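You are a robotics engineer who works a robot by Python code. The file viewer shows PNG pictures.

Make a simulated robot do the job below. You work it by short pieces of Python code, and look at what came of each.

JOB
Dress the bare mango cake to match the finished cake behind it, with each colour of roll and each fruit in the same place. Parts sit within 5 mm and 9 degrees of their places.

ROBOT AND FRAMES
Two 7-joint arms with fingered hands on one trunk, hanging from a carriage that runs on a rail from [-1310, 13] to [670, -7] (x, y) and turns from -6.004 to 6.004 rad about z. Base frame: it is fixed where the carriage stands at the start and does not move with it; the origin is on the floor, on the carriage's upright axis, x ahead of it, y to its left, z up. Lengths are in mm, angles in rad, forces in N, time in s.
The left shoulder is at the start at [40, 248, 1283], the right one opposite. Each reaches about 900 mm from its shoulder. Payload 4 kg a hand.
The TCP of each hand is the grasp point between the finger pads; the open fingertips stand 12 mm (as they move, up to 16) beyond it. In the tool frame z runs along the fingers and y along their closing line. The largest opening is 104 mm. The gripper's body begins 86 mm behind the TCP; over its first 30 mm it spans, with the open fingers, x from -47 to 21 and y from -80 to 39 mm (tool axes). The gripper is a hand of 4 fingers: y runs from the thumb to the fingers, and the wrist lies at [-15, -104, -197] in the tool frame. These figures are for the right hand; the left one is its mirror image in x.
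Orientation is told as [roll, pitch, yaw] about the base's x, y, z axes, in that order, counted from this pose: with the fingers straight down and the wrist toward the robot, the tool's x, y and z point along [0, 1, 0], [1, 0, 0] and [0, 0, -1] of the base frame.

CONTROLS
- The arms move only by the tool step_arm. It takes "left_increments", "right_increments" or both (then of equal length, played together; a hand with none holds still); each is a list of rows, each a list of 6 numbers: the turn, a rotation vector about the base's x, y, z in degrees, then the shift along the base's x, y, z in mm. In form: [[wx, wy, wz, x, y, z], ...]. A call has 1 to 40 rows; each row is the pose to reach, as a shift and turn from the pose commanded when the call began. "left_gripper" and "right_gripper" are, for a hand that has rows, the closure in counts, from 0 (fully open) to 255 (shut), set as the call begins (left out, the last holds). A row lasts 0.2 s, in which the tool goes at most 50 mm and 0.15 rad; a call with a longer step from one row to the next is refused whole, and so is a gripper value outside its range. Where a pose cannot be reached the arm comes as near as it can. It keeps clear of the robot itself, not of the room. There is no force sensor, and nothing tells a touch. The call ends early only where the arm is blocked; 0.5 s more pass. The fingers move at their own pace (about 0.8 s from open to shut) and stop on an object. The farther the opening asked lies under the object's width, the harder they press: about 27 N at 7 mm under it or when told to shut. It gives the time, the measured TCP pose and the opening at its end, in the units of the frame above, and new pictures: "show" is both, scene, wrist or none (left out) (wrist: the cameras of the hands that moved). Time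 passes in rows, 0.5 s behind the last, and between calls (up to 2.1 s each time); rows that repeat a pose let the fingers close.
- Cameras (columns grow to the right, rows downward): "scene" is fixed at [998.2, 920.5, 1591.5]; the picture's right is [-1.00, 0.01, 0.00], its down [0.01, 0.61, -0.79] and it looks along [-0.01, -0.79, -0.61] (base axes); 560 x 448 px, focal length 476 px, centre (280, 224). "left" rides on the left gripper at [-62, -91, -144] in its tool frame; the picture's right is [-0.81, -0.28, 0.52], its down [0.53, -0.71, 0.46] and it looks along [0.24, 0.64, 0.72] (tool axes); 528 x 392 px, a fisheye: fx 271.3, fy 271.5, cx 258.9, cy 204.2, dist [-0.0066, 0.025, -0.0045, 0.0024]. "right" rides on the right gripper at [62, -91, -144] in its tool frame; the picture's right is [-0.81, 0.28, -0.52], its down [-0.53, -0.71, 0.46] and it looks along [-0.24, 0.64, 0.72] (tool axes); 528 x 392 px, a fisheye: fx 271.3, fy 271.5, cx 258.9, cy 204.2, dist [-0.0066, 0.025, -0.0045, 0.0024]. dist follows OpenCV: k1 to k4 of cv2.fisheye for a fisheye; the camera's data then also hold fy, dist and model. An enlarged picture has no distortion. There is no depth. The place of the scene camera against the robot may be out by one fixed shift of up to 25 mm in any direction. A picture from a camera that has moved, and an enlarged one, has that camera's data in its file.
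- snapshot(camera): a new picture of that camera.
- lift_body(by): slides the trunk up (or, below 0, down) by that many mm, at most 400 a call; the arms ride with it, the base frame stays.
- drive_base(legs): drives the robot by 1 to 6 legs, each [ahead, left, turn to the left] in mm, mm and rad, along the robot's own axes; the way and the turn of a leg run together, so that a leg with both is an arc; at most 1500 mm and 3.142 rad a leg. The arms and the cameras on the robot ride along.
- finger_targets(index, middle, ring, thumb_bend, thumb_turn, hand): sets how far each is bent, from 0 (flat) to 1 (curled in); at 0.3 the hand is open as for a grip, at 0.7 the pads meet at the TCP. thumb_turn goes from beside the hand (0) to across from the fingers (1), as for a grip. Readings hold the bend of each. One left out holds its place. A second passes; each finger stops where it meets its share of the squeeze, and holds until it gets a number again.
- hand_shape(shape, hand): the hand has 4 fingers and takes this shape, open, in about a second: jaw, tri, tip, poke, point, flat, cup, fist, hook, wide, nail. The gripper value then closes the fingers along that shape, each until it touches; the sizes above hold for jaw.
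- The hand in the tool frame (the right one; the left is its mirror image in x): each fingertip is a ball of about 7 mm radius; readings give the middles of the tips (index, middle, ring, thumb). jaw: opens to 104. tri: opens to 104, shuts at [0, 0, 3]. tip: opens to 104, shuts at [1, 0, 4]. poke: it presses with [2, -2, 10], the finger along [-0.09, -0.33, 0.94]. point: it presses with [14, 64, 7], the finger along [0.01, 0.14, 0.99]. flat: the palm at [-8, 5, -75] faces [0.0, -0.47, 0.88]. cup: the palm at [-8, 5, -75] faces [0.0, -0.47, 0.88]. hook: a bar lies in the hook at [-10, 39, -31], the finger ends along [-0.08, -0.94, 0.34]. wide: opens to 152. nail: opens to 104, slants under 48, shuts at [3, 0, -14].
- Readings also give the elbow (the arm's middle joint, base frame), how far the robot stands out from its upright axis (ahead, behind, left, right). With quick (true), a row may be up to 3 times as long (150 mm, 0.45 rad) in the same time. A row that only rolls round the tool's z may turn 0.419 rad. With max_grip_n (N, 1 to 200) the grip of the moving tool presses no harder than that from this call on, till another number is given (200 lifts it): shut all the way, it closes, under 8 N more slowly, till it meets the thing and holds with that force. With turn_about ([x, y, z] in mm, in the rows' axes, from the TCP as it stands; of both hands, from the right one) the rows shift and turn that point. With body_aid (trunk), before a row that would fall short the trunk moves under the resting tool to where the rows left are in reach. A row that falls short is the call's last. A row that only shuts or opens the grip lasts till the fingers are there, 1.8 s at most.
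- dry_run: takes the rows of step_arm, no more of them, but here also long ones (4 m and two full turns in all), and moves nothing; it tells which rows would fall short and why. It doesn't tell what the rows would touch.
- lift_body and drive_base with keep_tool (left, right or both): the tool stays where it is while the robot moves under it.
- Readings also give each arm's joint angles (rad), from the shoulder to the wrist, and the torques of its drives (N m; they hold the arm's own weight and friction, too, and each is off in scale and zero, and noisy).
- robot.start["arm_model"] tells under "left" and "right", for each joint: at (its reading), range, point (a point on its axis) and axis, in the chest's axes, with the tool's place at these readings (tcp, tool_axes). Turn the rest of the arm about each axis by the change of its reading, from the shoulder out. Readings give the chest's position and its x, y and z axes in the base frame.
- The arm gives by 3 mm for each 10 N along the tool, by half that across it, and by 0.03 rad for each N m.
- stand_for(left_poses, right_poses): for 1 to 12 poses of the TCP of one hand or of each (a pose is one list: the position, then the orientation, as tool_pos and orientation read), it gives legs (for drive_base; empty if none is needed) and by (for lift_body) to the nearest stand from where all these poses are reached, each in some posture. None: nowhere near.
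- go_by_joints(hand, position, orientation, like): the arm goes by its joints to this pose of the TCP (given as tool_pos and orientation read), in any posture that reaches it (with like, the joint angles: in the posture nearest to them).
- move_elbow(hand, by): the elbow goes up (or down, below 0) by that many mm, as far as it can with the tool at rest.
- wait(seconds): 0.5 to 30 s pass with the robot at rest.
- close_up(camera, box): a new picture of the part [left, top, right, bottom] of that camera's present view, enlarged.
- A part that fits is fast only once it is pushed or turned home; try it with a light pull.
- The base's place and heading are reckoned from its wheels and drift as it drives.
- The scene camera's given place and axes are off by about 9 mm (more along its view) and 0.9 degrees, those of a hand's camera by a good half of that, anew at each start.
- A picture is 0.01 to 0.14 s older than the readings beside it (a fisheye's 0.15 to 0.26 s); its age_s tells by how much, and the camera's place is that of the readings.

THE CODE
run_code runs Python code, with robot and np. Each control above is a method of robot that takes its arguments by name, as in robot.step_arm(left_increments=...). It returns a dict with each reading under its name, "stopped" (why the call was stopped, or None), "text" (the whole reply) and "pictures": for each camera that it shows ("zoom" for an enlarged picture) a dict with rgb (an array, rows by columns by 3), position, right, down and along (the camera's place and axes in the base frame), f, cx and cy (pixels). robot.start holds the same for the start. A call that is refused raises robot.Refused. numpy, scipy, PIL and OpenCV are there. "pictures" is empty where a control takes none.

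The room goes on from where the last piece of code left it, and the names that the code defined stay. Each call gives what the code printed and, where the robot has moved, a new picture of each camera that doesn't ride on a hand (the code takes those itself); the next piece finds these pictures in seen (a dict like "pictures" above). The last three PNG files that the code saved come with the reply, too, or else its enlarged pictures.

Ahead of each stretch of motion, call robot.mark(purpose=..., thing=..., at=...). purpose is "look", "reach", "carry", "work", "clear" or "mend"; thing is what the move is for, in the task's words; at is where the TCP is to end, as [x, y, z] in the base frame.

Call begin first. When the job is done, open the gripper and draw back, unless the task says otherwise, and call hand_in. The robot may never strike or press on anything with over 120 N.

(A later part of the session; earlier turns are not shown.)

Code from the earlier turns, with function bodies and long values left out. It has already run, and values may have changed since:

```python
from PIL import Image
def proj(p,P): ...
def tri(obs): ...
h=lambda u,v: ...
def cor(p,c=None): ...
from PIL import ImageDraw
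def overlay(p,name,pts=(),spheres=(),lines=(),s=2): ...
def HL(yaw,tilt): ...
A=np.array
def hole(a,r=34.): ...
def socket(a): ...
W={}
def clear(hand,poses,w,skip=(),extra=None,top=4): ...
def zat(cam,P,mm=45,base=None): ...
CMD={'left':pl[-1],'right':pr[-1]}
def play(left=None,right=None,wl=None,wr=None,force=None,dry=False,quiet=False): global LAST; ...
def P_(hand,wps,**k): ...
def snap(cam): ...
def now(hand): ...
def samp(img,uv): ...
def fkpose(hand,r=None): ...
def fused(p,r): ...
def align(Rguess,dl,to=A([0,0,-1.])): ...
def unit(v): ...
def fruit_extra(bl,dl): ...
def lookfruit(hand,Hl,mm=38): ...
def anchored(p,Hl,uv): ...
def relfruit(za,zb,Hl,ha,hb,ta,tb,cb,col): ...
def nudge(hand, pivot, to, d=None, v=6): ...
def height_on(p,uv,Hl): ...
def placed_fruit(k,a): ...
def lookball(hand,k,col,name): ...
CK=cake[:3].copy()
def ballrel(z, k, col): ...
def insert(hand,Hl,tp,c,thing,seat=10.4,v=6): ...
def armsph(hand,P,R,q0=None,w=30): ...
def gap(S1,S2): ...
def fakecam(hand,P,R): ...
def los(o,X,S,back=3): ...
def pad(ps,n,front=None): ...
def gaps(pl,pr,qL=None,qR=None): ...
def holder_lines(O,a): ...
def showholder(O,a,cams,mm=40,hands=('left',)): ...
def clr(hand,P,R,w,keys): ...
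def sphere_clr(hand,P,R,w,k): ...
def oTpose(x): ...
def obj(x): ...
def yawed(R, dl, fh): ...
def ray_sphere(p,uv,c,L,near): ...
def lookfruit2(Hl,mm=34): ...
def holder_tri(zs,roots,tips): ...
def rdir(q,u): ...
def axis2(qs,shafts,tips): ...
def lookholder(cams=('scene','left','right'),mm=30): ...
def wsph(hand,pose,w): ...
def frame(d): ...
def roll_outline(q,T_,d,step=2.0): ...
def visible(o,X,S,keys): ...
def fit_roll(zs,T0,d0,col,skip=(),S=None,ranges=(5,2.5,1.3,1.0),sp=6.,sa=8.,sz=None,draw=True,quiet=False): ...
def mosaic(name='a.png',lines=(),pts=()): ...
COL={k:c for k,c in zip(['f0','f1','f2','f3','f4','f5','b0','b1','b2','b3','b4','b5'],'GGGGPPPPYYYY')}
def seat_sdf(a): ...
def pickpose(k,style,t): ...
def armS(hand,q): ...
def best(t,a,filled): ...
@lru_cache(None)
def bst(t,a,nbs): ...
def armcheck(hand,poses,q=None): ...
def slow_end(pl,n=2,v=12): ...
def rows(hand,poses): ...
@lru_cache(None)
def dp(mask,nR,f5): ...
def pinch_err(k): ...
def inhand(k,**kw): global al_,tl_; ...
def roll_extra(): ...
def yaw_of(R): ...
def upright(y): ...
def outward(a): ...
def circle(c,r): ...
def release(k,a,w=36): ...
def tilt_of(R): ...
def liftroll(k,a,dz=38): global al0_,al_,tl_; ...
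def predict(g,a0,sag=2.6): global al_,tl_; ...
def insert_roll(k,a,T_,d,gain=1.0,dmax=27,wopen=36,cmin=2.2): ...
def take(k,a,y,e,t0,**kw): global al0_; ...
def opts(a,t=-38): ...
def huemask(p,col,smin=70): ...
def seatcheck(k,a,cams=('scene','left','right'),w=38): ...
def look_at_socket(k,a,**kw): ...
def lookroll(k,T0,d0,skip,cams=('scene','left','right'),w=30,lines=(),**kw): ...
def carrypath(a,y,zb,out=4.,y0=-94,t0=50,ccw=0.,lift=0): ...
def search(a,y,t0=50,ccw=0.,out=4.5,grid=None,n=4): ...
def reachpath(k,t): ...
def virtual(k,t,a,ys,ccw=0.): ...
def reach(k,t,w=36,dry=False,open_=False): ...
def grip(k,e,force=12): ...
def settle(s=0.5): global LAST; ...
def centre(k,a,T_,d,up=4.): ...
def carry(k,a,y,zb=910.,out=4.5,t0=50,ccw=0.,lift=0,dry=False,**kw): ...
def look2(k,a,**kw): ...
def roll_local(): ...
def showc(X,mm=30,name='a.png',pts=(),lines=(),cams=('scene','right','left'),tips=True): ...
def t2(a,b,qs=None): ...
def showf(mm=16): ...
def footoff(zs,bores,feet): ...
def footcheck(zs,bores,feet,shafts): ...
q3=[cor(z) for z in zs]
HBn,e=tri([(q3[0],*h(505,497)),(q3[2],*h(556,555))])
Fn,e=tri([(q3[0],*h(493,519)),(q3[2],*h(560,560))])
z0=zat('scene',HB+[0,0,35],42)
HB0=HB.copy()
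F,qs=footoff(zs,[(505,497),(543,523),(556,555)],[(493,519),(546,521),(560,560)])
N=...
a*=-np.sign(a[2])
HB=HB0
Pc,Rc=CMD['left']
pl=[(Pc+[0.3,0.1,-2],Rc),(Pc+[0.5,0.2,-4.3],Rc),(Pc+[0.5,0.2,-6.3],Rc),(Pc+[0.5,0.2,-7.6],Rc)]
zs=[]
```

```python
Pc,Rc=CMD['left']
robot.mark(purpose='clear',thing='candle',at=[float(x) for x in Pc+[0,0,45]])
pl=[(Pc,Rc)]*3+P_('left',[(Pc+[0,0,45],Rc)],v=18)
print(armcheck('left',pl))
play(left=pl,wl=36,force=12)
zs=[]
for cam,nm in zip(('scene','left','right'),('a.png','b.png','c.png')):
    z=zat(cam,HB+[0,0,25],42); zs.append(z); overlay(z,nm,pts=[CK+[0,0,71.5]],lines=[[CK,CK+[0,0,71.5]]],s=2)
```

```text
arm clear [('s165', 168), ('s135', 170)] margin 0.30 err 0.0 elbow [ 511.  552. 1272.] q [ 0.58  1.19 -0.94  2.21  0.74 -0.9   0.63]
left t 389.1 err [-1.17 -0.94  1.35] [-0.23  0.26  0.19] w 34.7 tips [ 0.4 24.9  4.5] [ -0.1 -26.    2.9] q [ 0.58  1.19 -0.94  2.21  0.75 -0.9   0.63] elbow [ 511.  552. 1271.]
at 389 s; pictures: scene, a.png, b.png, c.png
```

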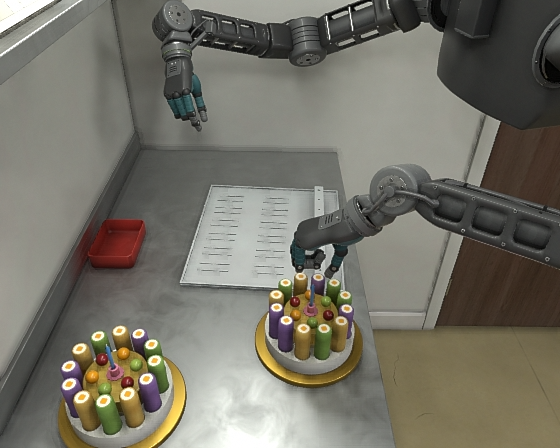

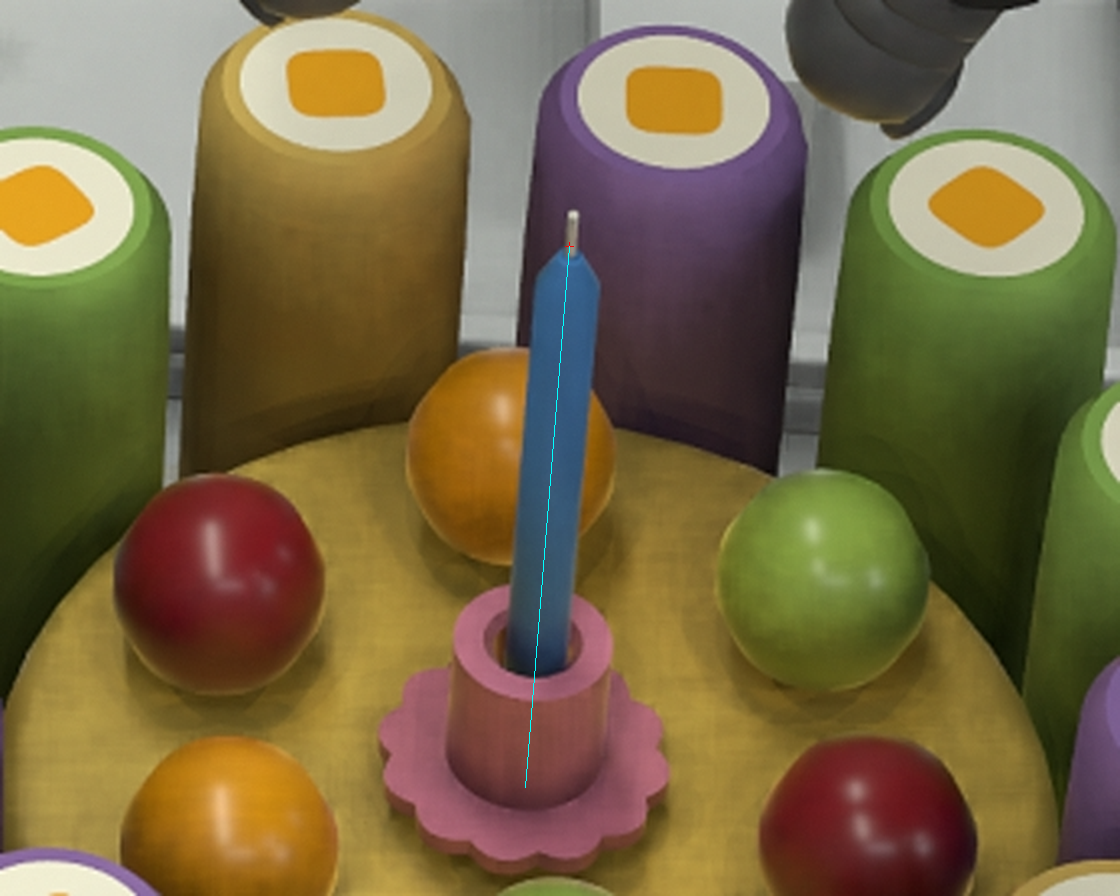

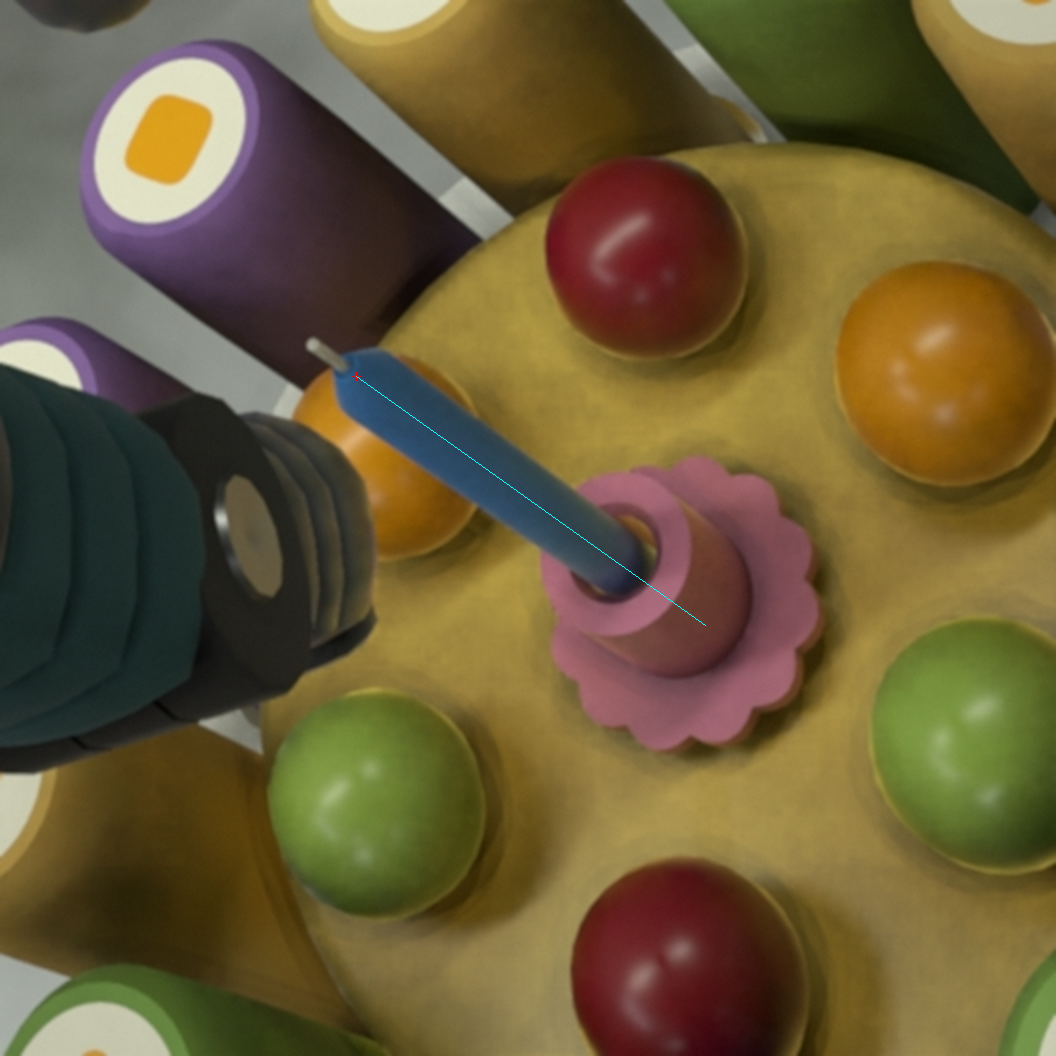

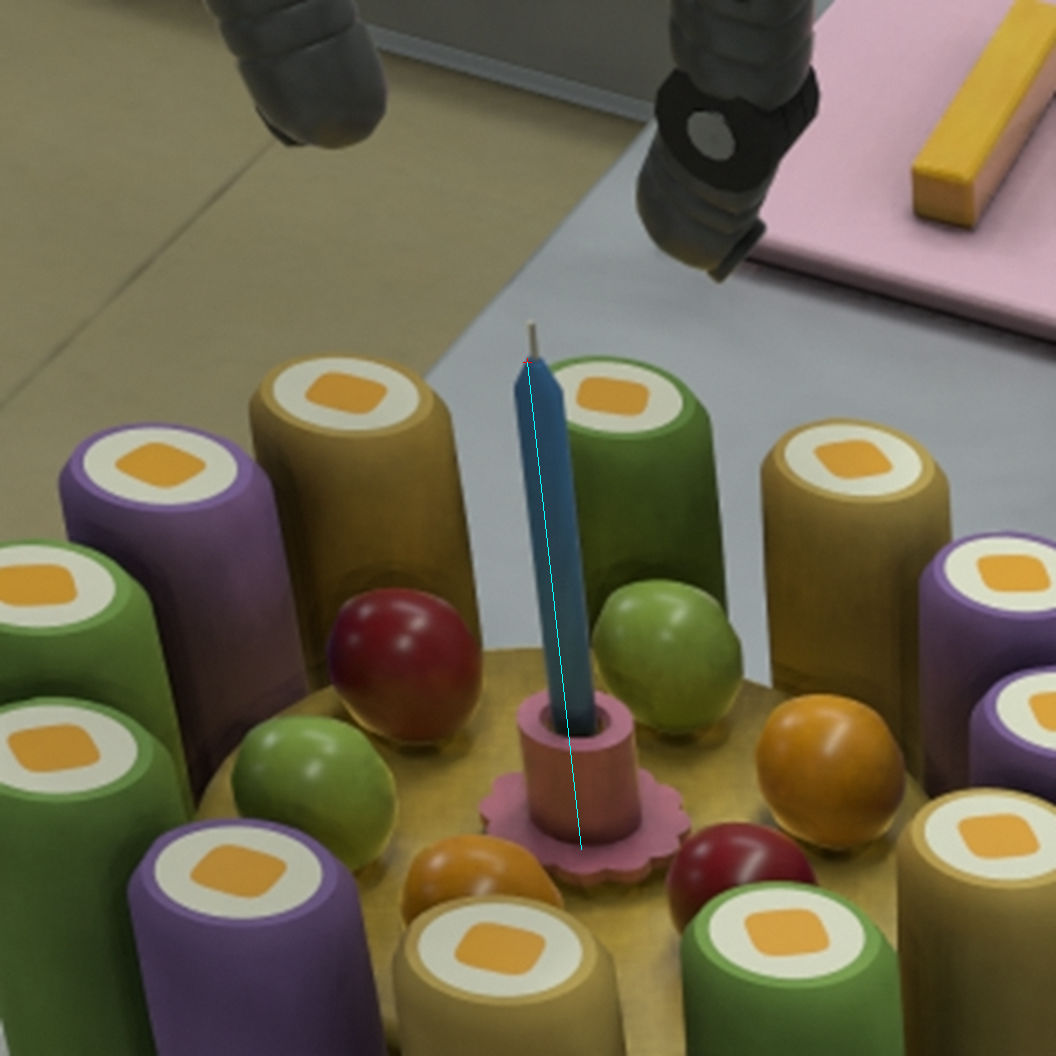

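```python
RK=A([1239,460,941.1])
def label(z,C,off,name,s=2):
    q=cor(z); im=Image.fromarray(z['rgb']).resize((z['rgb'].shape[1]*s,z['rgb'].shape[0]*s),Image.LANCZOS); d=ImageDraw.Draw(im)
    for a_ in range(15,360,30):
        P=C+A([66*np.cos(np.radians(a_+off)),66*np.sin(np.radians(a_+off)),31]); u,v=(proj(q,P)+0.5)*s
        d.line([u-5,v,u+5,v],fill=(0,0,0)); d.line([u,v-5,u,v+5],fill=(0,0,0)); d.text((u+7,v+3),str(a_),fill=(0,0,255),font_size=20)
    for a_ in range(30,360,60):
        P=C+A([36*np.cos(np.radians(a_+off)),36*np.sin(np.radians(a_+off)),10.5]); u,v=(proj(q,P)+0.5)*s
        d.line([u-5,v,u+5,v],fill=(0,0,0)); d.line([u,v-5,u,v+5],fill=(0,0,0)); d.text((u+7,v+3),str(a_),fill=(255,255,255),font_size=20)
    im.save(name)
za=zat('scene',CK+[0,0,-10],115); label(za,CK,0,'a.png')
zb=zat('scene',RK+[0,0,-10],115); label(zb,RK,-10,'b.png')
zc=snap('right'); Image.fromarray(zc['rgb']).resize((1056,784),Image.LANCZOS).save('c.png')
print(hole(30)-CK)
```

```text
[29.39 17.09  0.  ]
at 389 s; pictures: a.png, b.png, c.png
```

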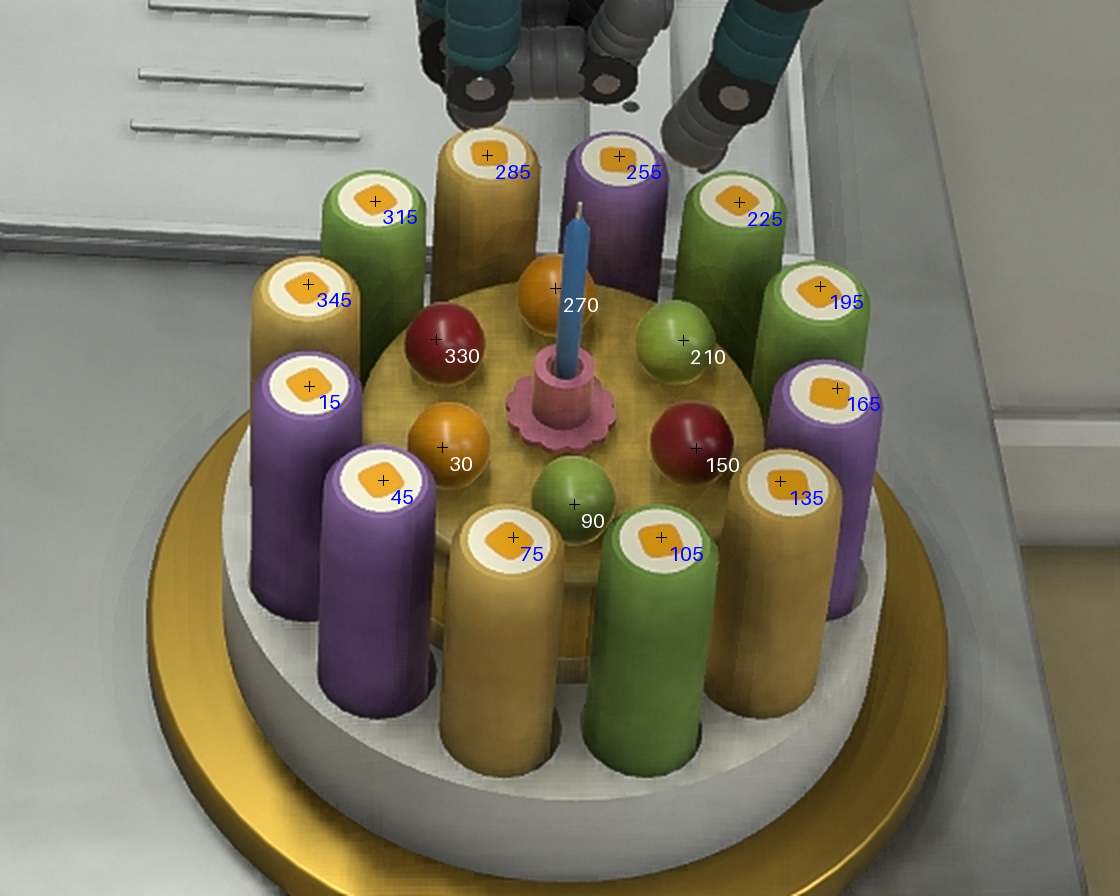

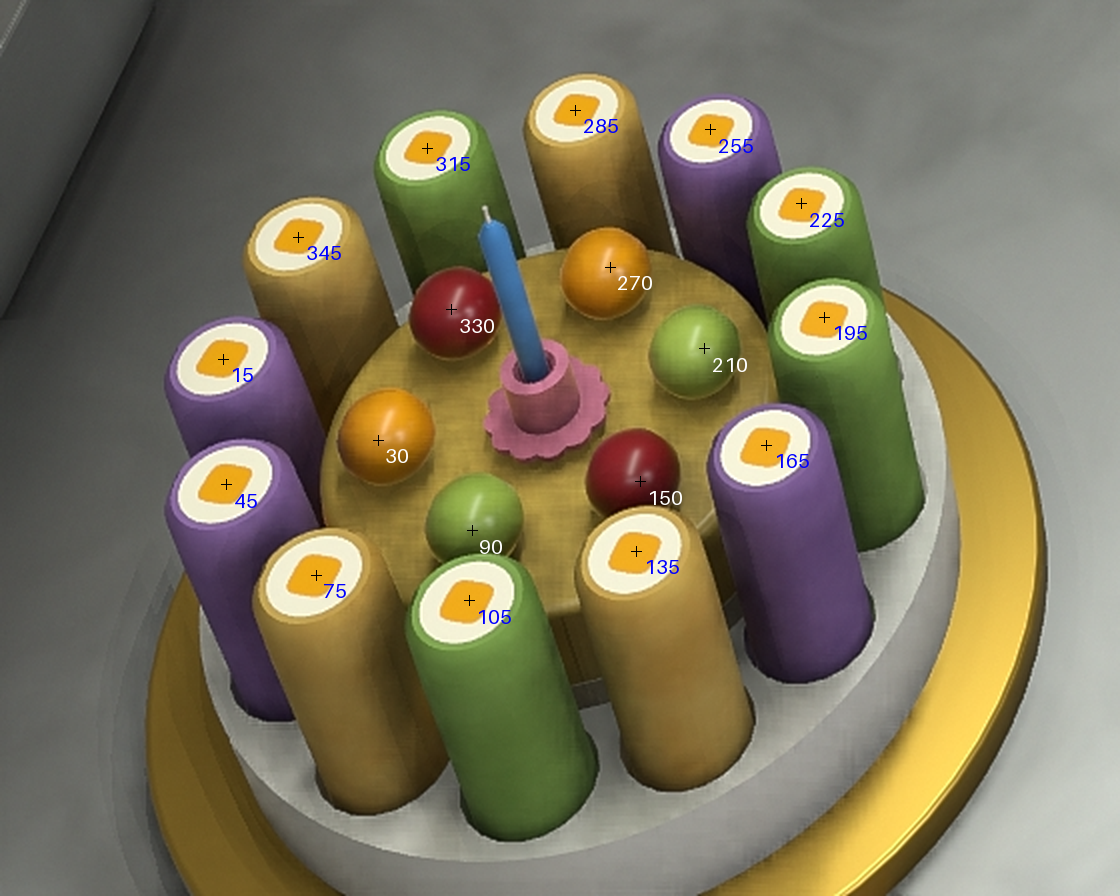

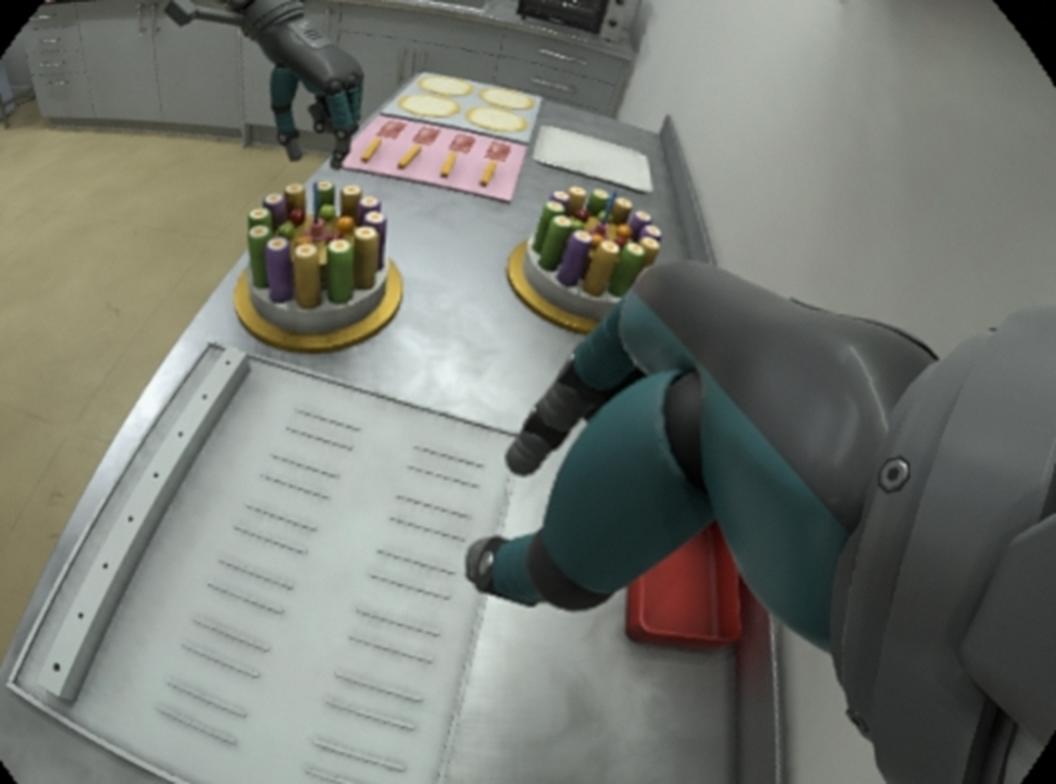

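```python
Pc,Rc=CMD['left']; Pe=A([860,170,1140.]); Re=HL(-25,0)
pl=P_('left',[(Pc+[-8,-25,35],Rc),(Pe,Re)],v=36)
W['candle']=lambda X:np.hypot(np.linalg.norm(X[:,:2]-CK[:2],axis=1),np.maximum(X[:,2]-1018,0))-3.1
print(len(pl),armcheck('left',pl),clear('left',pl,107,skip=('rhand',)))
d=play(left=pl,dry=True); print(d['text'][:60])
if d['text'].startswith('every'):
    robot.mark(purpose='clear',thing='finished mango cake',at=[float(x) for x in Pe])
    play(left=pl,right=[CMD['right']]*len(pl),wl=104,wr=104)
    ROL={15:'P',45:'P',75:'Y',105:'G',135:'Y',165:'P',195:'G',225:'G',255:'P',285:'Y',315:'G',345:'Y'}
    kk={c:[k for k in COL if COL[k]==c][0] for c in 'PYG'}
    za=zat('scene',CK+[0,0,-10],115); label(za,CK,0,'a.png')
    zr=zat('right',CK+[0,0,-10],115); label(zr,CK,0,'b.png')
    zl=zat('left',CK+[0,0,-10],115); label(zl,CK,0,'c.png')
```

```text
7 arm clear [('candle', 202), ('s165', 226)] margin 0.03 err 0.0 elbow [ 600.  520. 1239.] q [ 0.8   0.9  -0.99  2.48  0.83 -1.37  0.66] [(59.2, 'candle', 'row0', 's33'), (74.0, 's165', 'row0', 's1'), (74.0, 's195', 'row0', 's1'), (80.6, 's225', 'row0', 's1')]
every row is in reach
left fingertips at the last pose, as n
left t 391.0 err [-0.9  0.7 -0.5] [-0.15 -0.06  0.02] w 98.0 tips [ 0.3 57.6  1.9] [ -0.8 -59.7   2.3] q [ 0.8   0.91 -0.99  2.48  0.83 -1.36  0.67] elbow [ 598.  521. 1238.]
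right t 391.0 err [-1.2 -0.5  1.3] [-0.01 -0.06  0.16] w 103.2 tips [ 0.3 57.9  3.3] [  0.1 -59.3   2.2] q [ 0.95  0.59 -0.6   1.22  1.55 -1.61 -0.63] elbow [ 904. -331. 1244.]
at 393 s; pictures: scene, a.png, b.png, c.png
```

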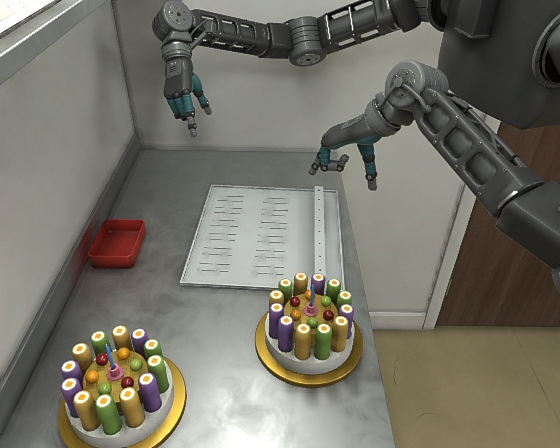

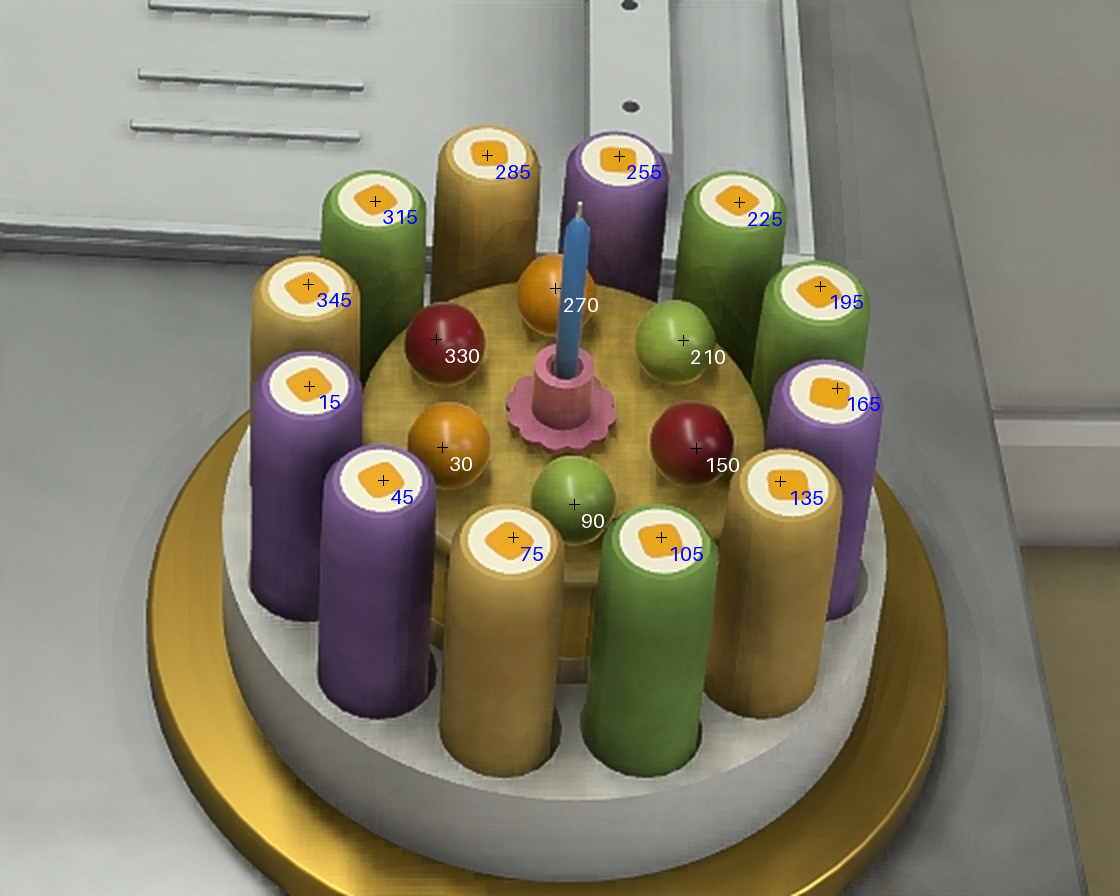

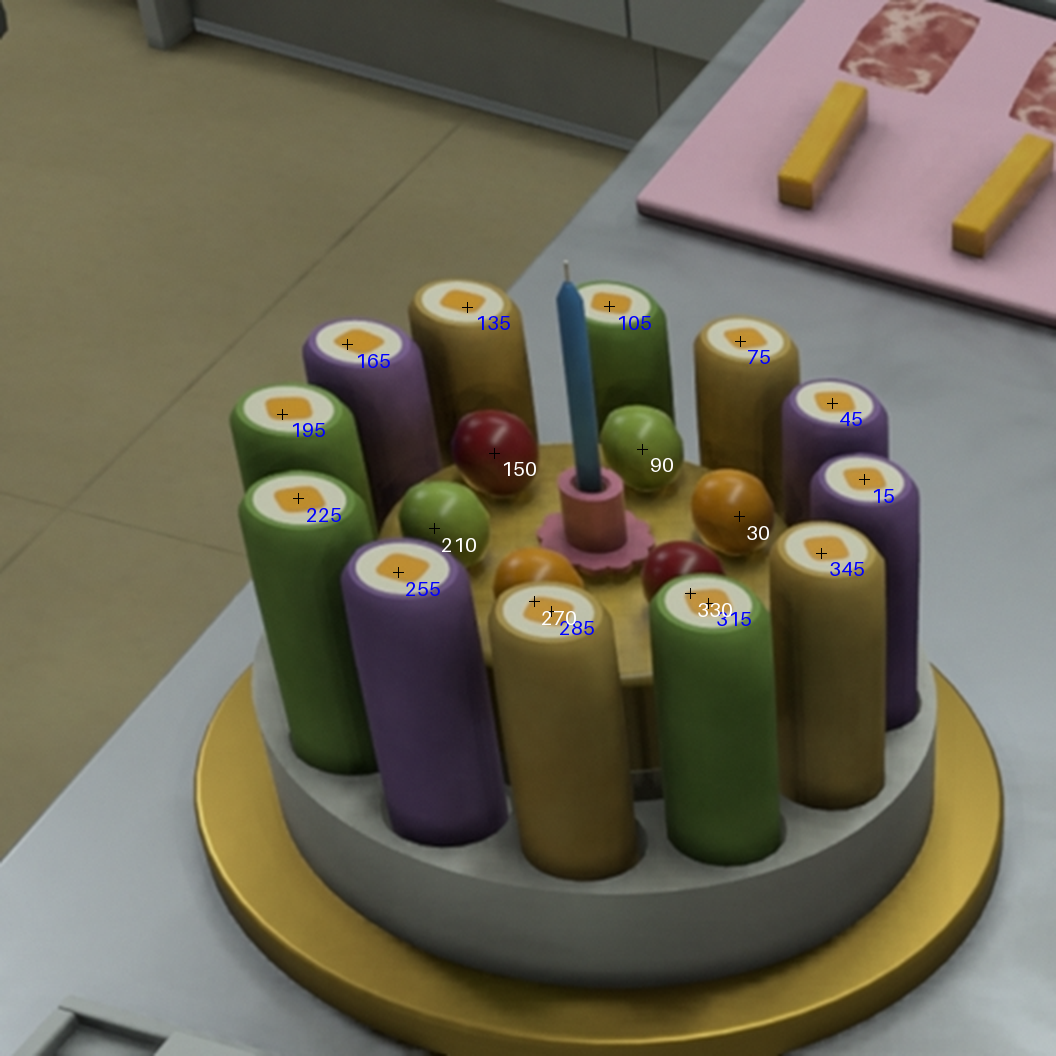

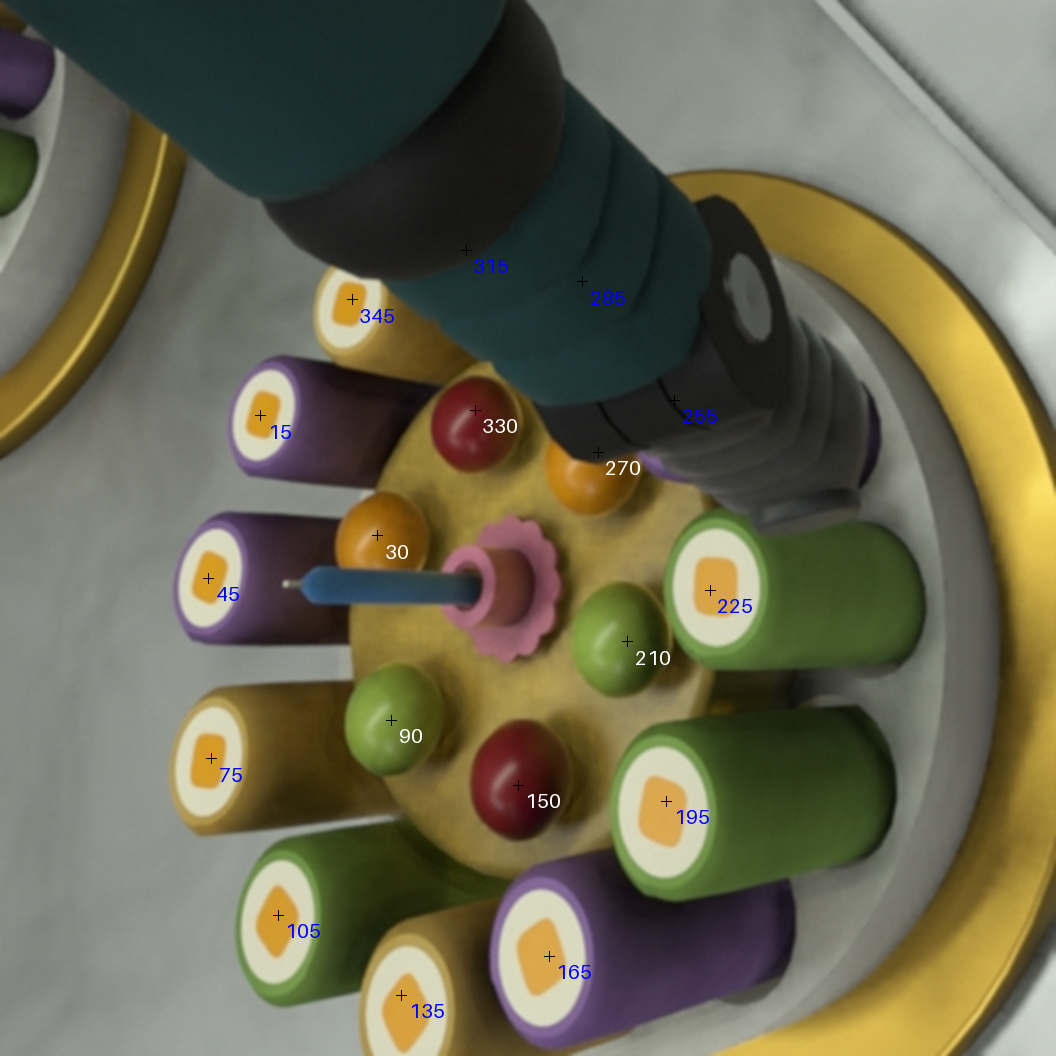

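```python
import cv2
def centroid(z,P):
    q=cor(z); rgb=z['rgb']; hsv=cv2.cvtColor(rgb,cv2.COLOR_RGB2HSV); u,v=proj(q,P)
    wh=((hsv[...,1]<60)&(hsv[...,2]>170)).astype(np.uint8)
    cs,hi=cv2.findContours(wh,cv2.RETR_CCOMP,cv2.CHAIN_APPROX_NONE); best=None
    for c,hh in zip(cs,hi[0]):
        if hh[3]>=0 and cv2.contourArea(c)>60:
            m=cv2.moments(c); p=A([m['m10'],m['m01']])/m['m00']; dd=np.hypot(p[0]-u,p[1]-v)
            if dd<12 and (best is None or dd<best[0]): best=(dd,p)
    return None if best is None else (q,*best[1])
for a_ in range(15,360,30):
    P=socket(a_)+[0,0,68.]; obs=[o for o in (centroid(z,P) for z in (za,zr,zl)) if o]
    if len(obs)>1: X,e=tri(obs); print(a_,ROL[a_],'top off',(X-P).round(1),e)
    else: print(a_,'views',len(obs))
for a_,ps in {30:[(449,444),(732,512),(382,543)],90:[(573,500),(641,447),(393,719)],150:[(692,442),(495,452),(521,779)],210:[(676,341),(445,524),(619,639)],270:[(556,295),(538,592),(592,467)],330:[(445,342),(685,582),(474,424)]}.items():
    X,e=tri([(cor(z),*h(*p)) for z,p in zip((za,zr,zl),ps)]); print('fruit',a_,(X-hole(a_)).round(1),e)
X,e=tri([(cor(z),*h(*p)) for z,p in zip((za,zr,zl),[(578,218),(567,282),(302,585)])]); print('candle top',(X-CK).round(1),e)
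X,e=tri([(cor(z),*h(*p)) for z,p in zip((za,zr,zl),[(564,366),(590,483),(468,587)])]); print('cup top',(X-CK).round(1),e)
```

```text
15 P top off [ 0.1 -0.6  1. ] [0.2, 0.4, 0.5]
45 P top off [ 0.5 -0.1  1. ] [0.2, 0.4, 0.5]
75 Y top off [1.  1.2 1. ] [0.2, 0.4, 0.5]
105 G top off [0.1 1.1 1. ] [0.3, 0.4, 0.5]
135 Y top off [-1.8  1.3  1. ] [0.3, 0.4, 0.6]
165 P top off [1.7 2.  0.9] [0.4, 0.4, 0.7]
195 G top off [0.1 2.2 0.9] [0.4, 0.4, 0.7]
225 G top off [ 0.1 -0.7  0.8] [0.4, 0.5, 0.7]
255 P top off [0.2 1.7 1.2] [0.1, 0.1]
285 Y top off [-0.7 -0.6  1.2] [0.0, 0.0]
315 G top off [-0.2 -0.2  1.2] [0.0, 0.0]
345 Y top off [0.3 1.3 0.9] [0.1, 0.4, 0.5]
fruit 30 [-0.2  0.7 11.1] [0.3, 0.4, 0.6]
fruit 90 [-0.   1.3 11.1] [0.3, 0.2, 0.4]
fruit 150 [-1.1 -0.1 11.2] [0.4, 0.5, 0.7]
fruit 210 [ 0.1  0.3 11.2] [0.2, 0.5, 0.5]
fruit 270 [-0.5  1.  10.8] [0.6, 0.4, 0.8]
fruit 330 [-0.5  0.9 11.5] [0.2, 0.5, 0.5]
candle top [ 0.   1.2 71.9] [0.2, 0.3, 0.4]
cup top [ 0.3  0.7 20.6] [0.4, 0.6, 0.8]
at 393 s; pictures: none, as the robot has not moved
```

Request:
hand_in()

```text
Handed in.
```

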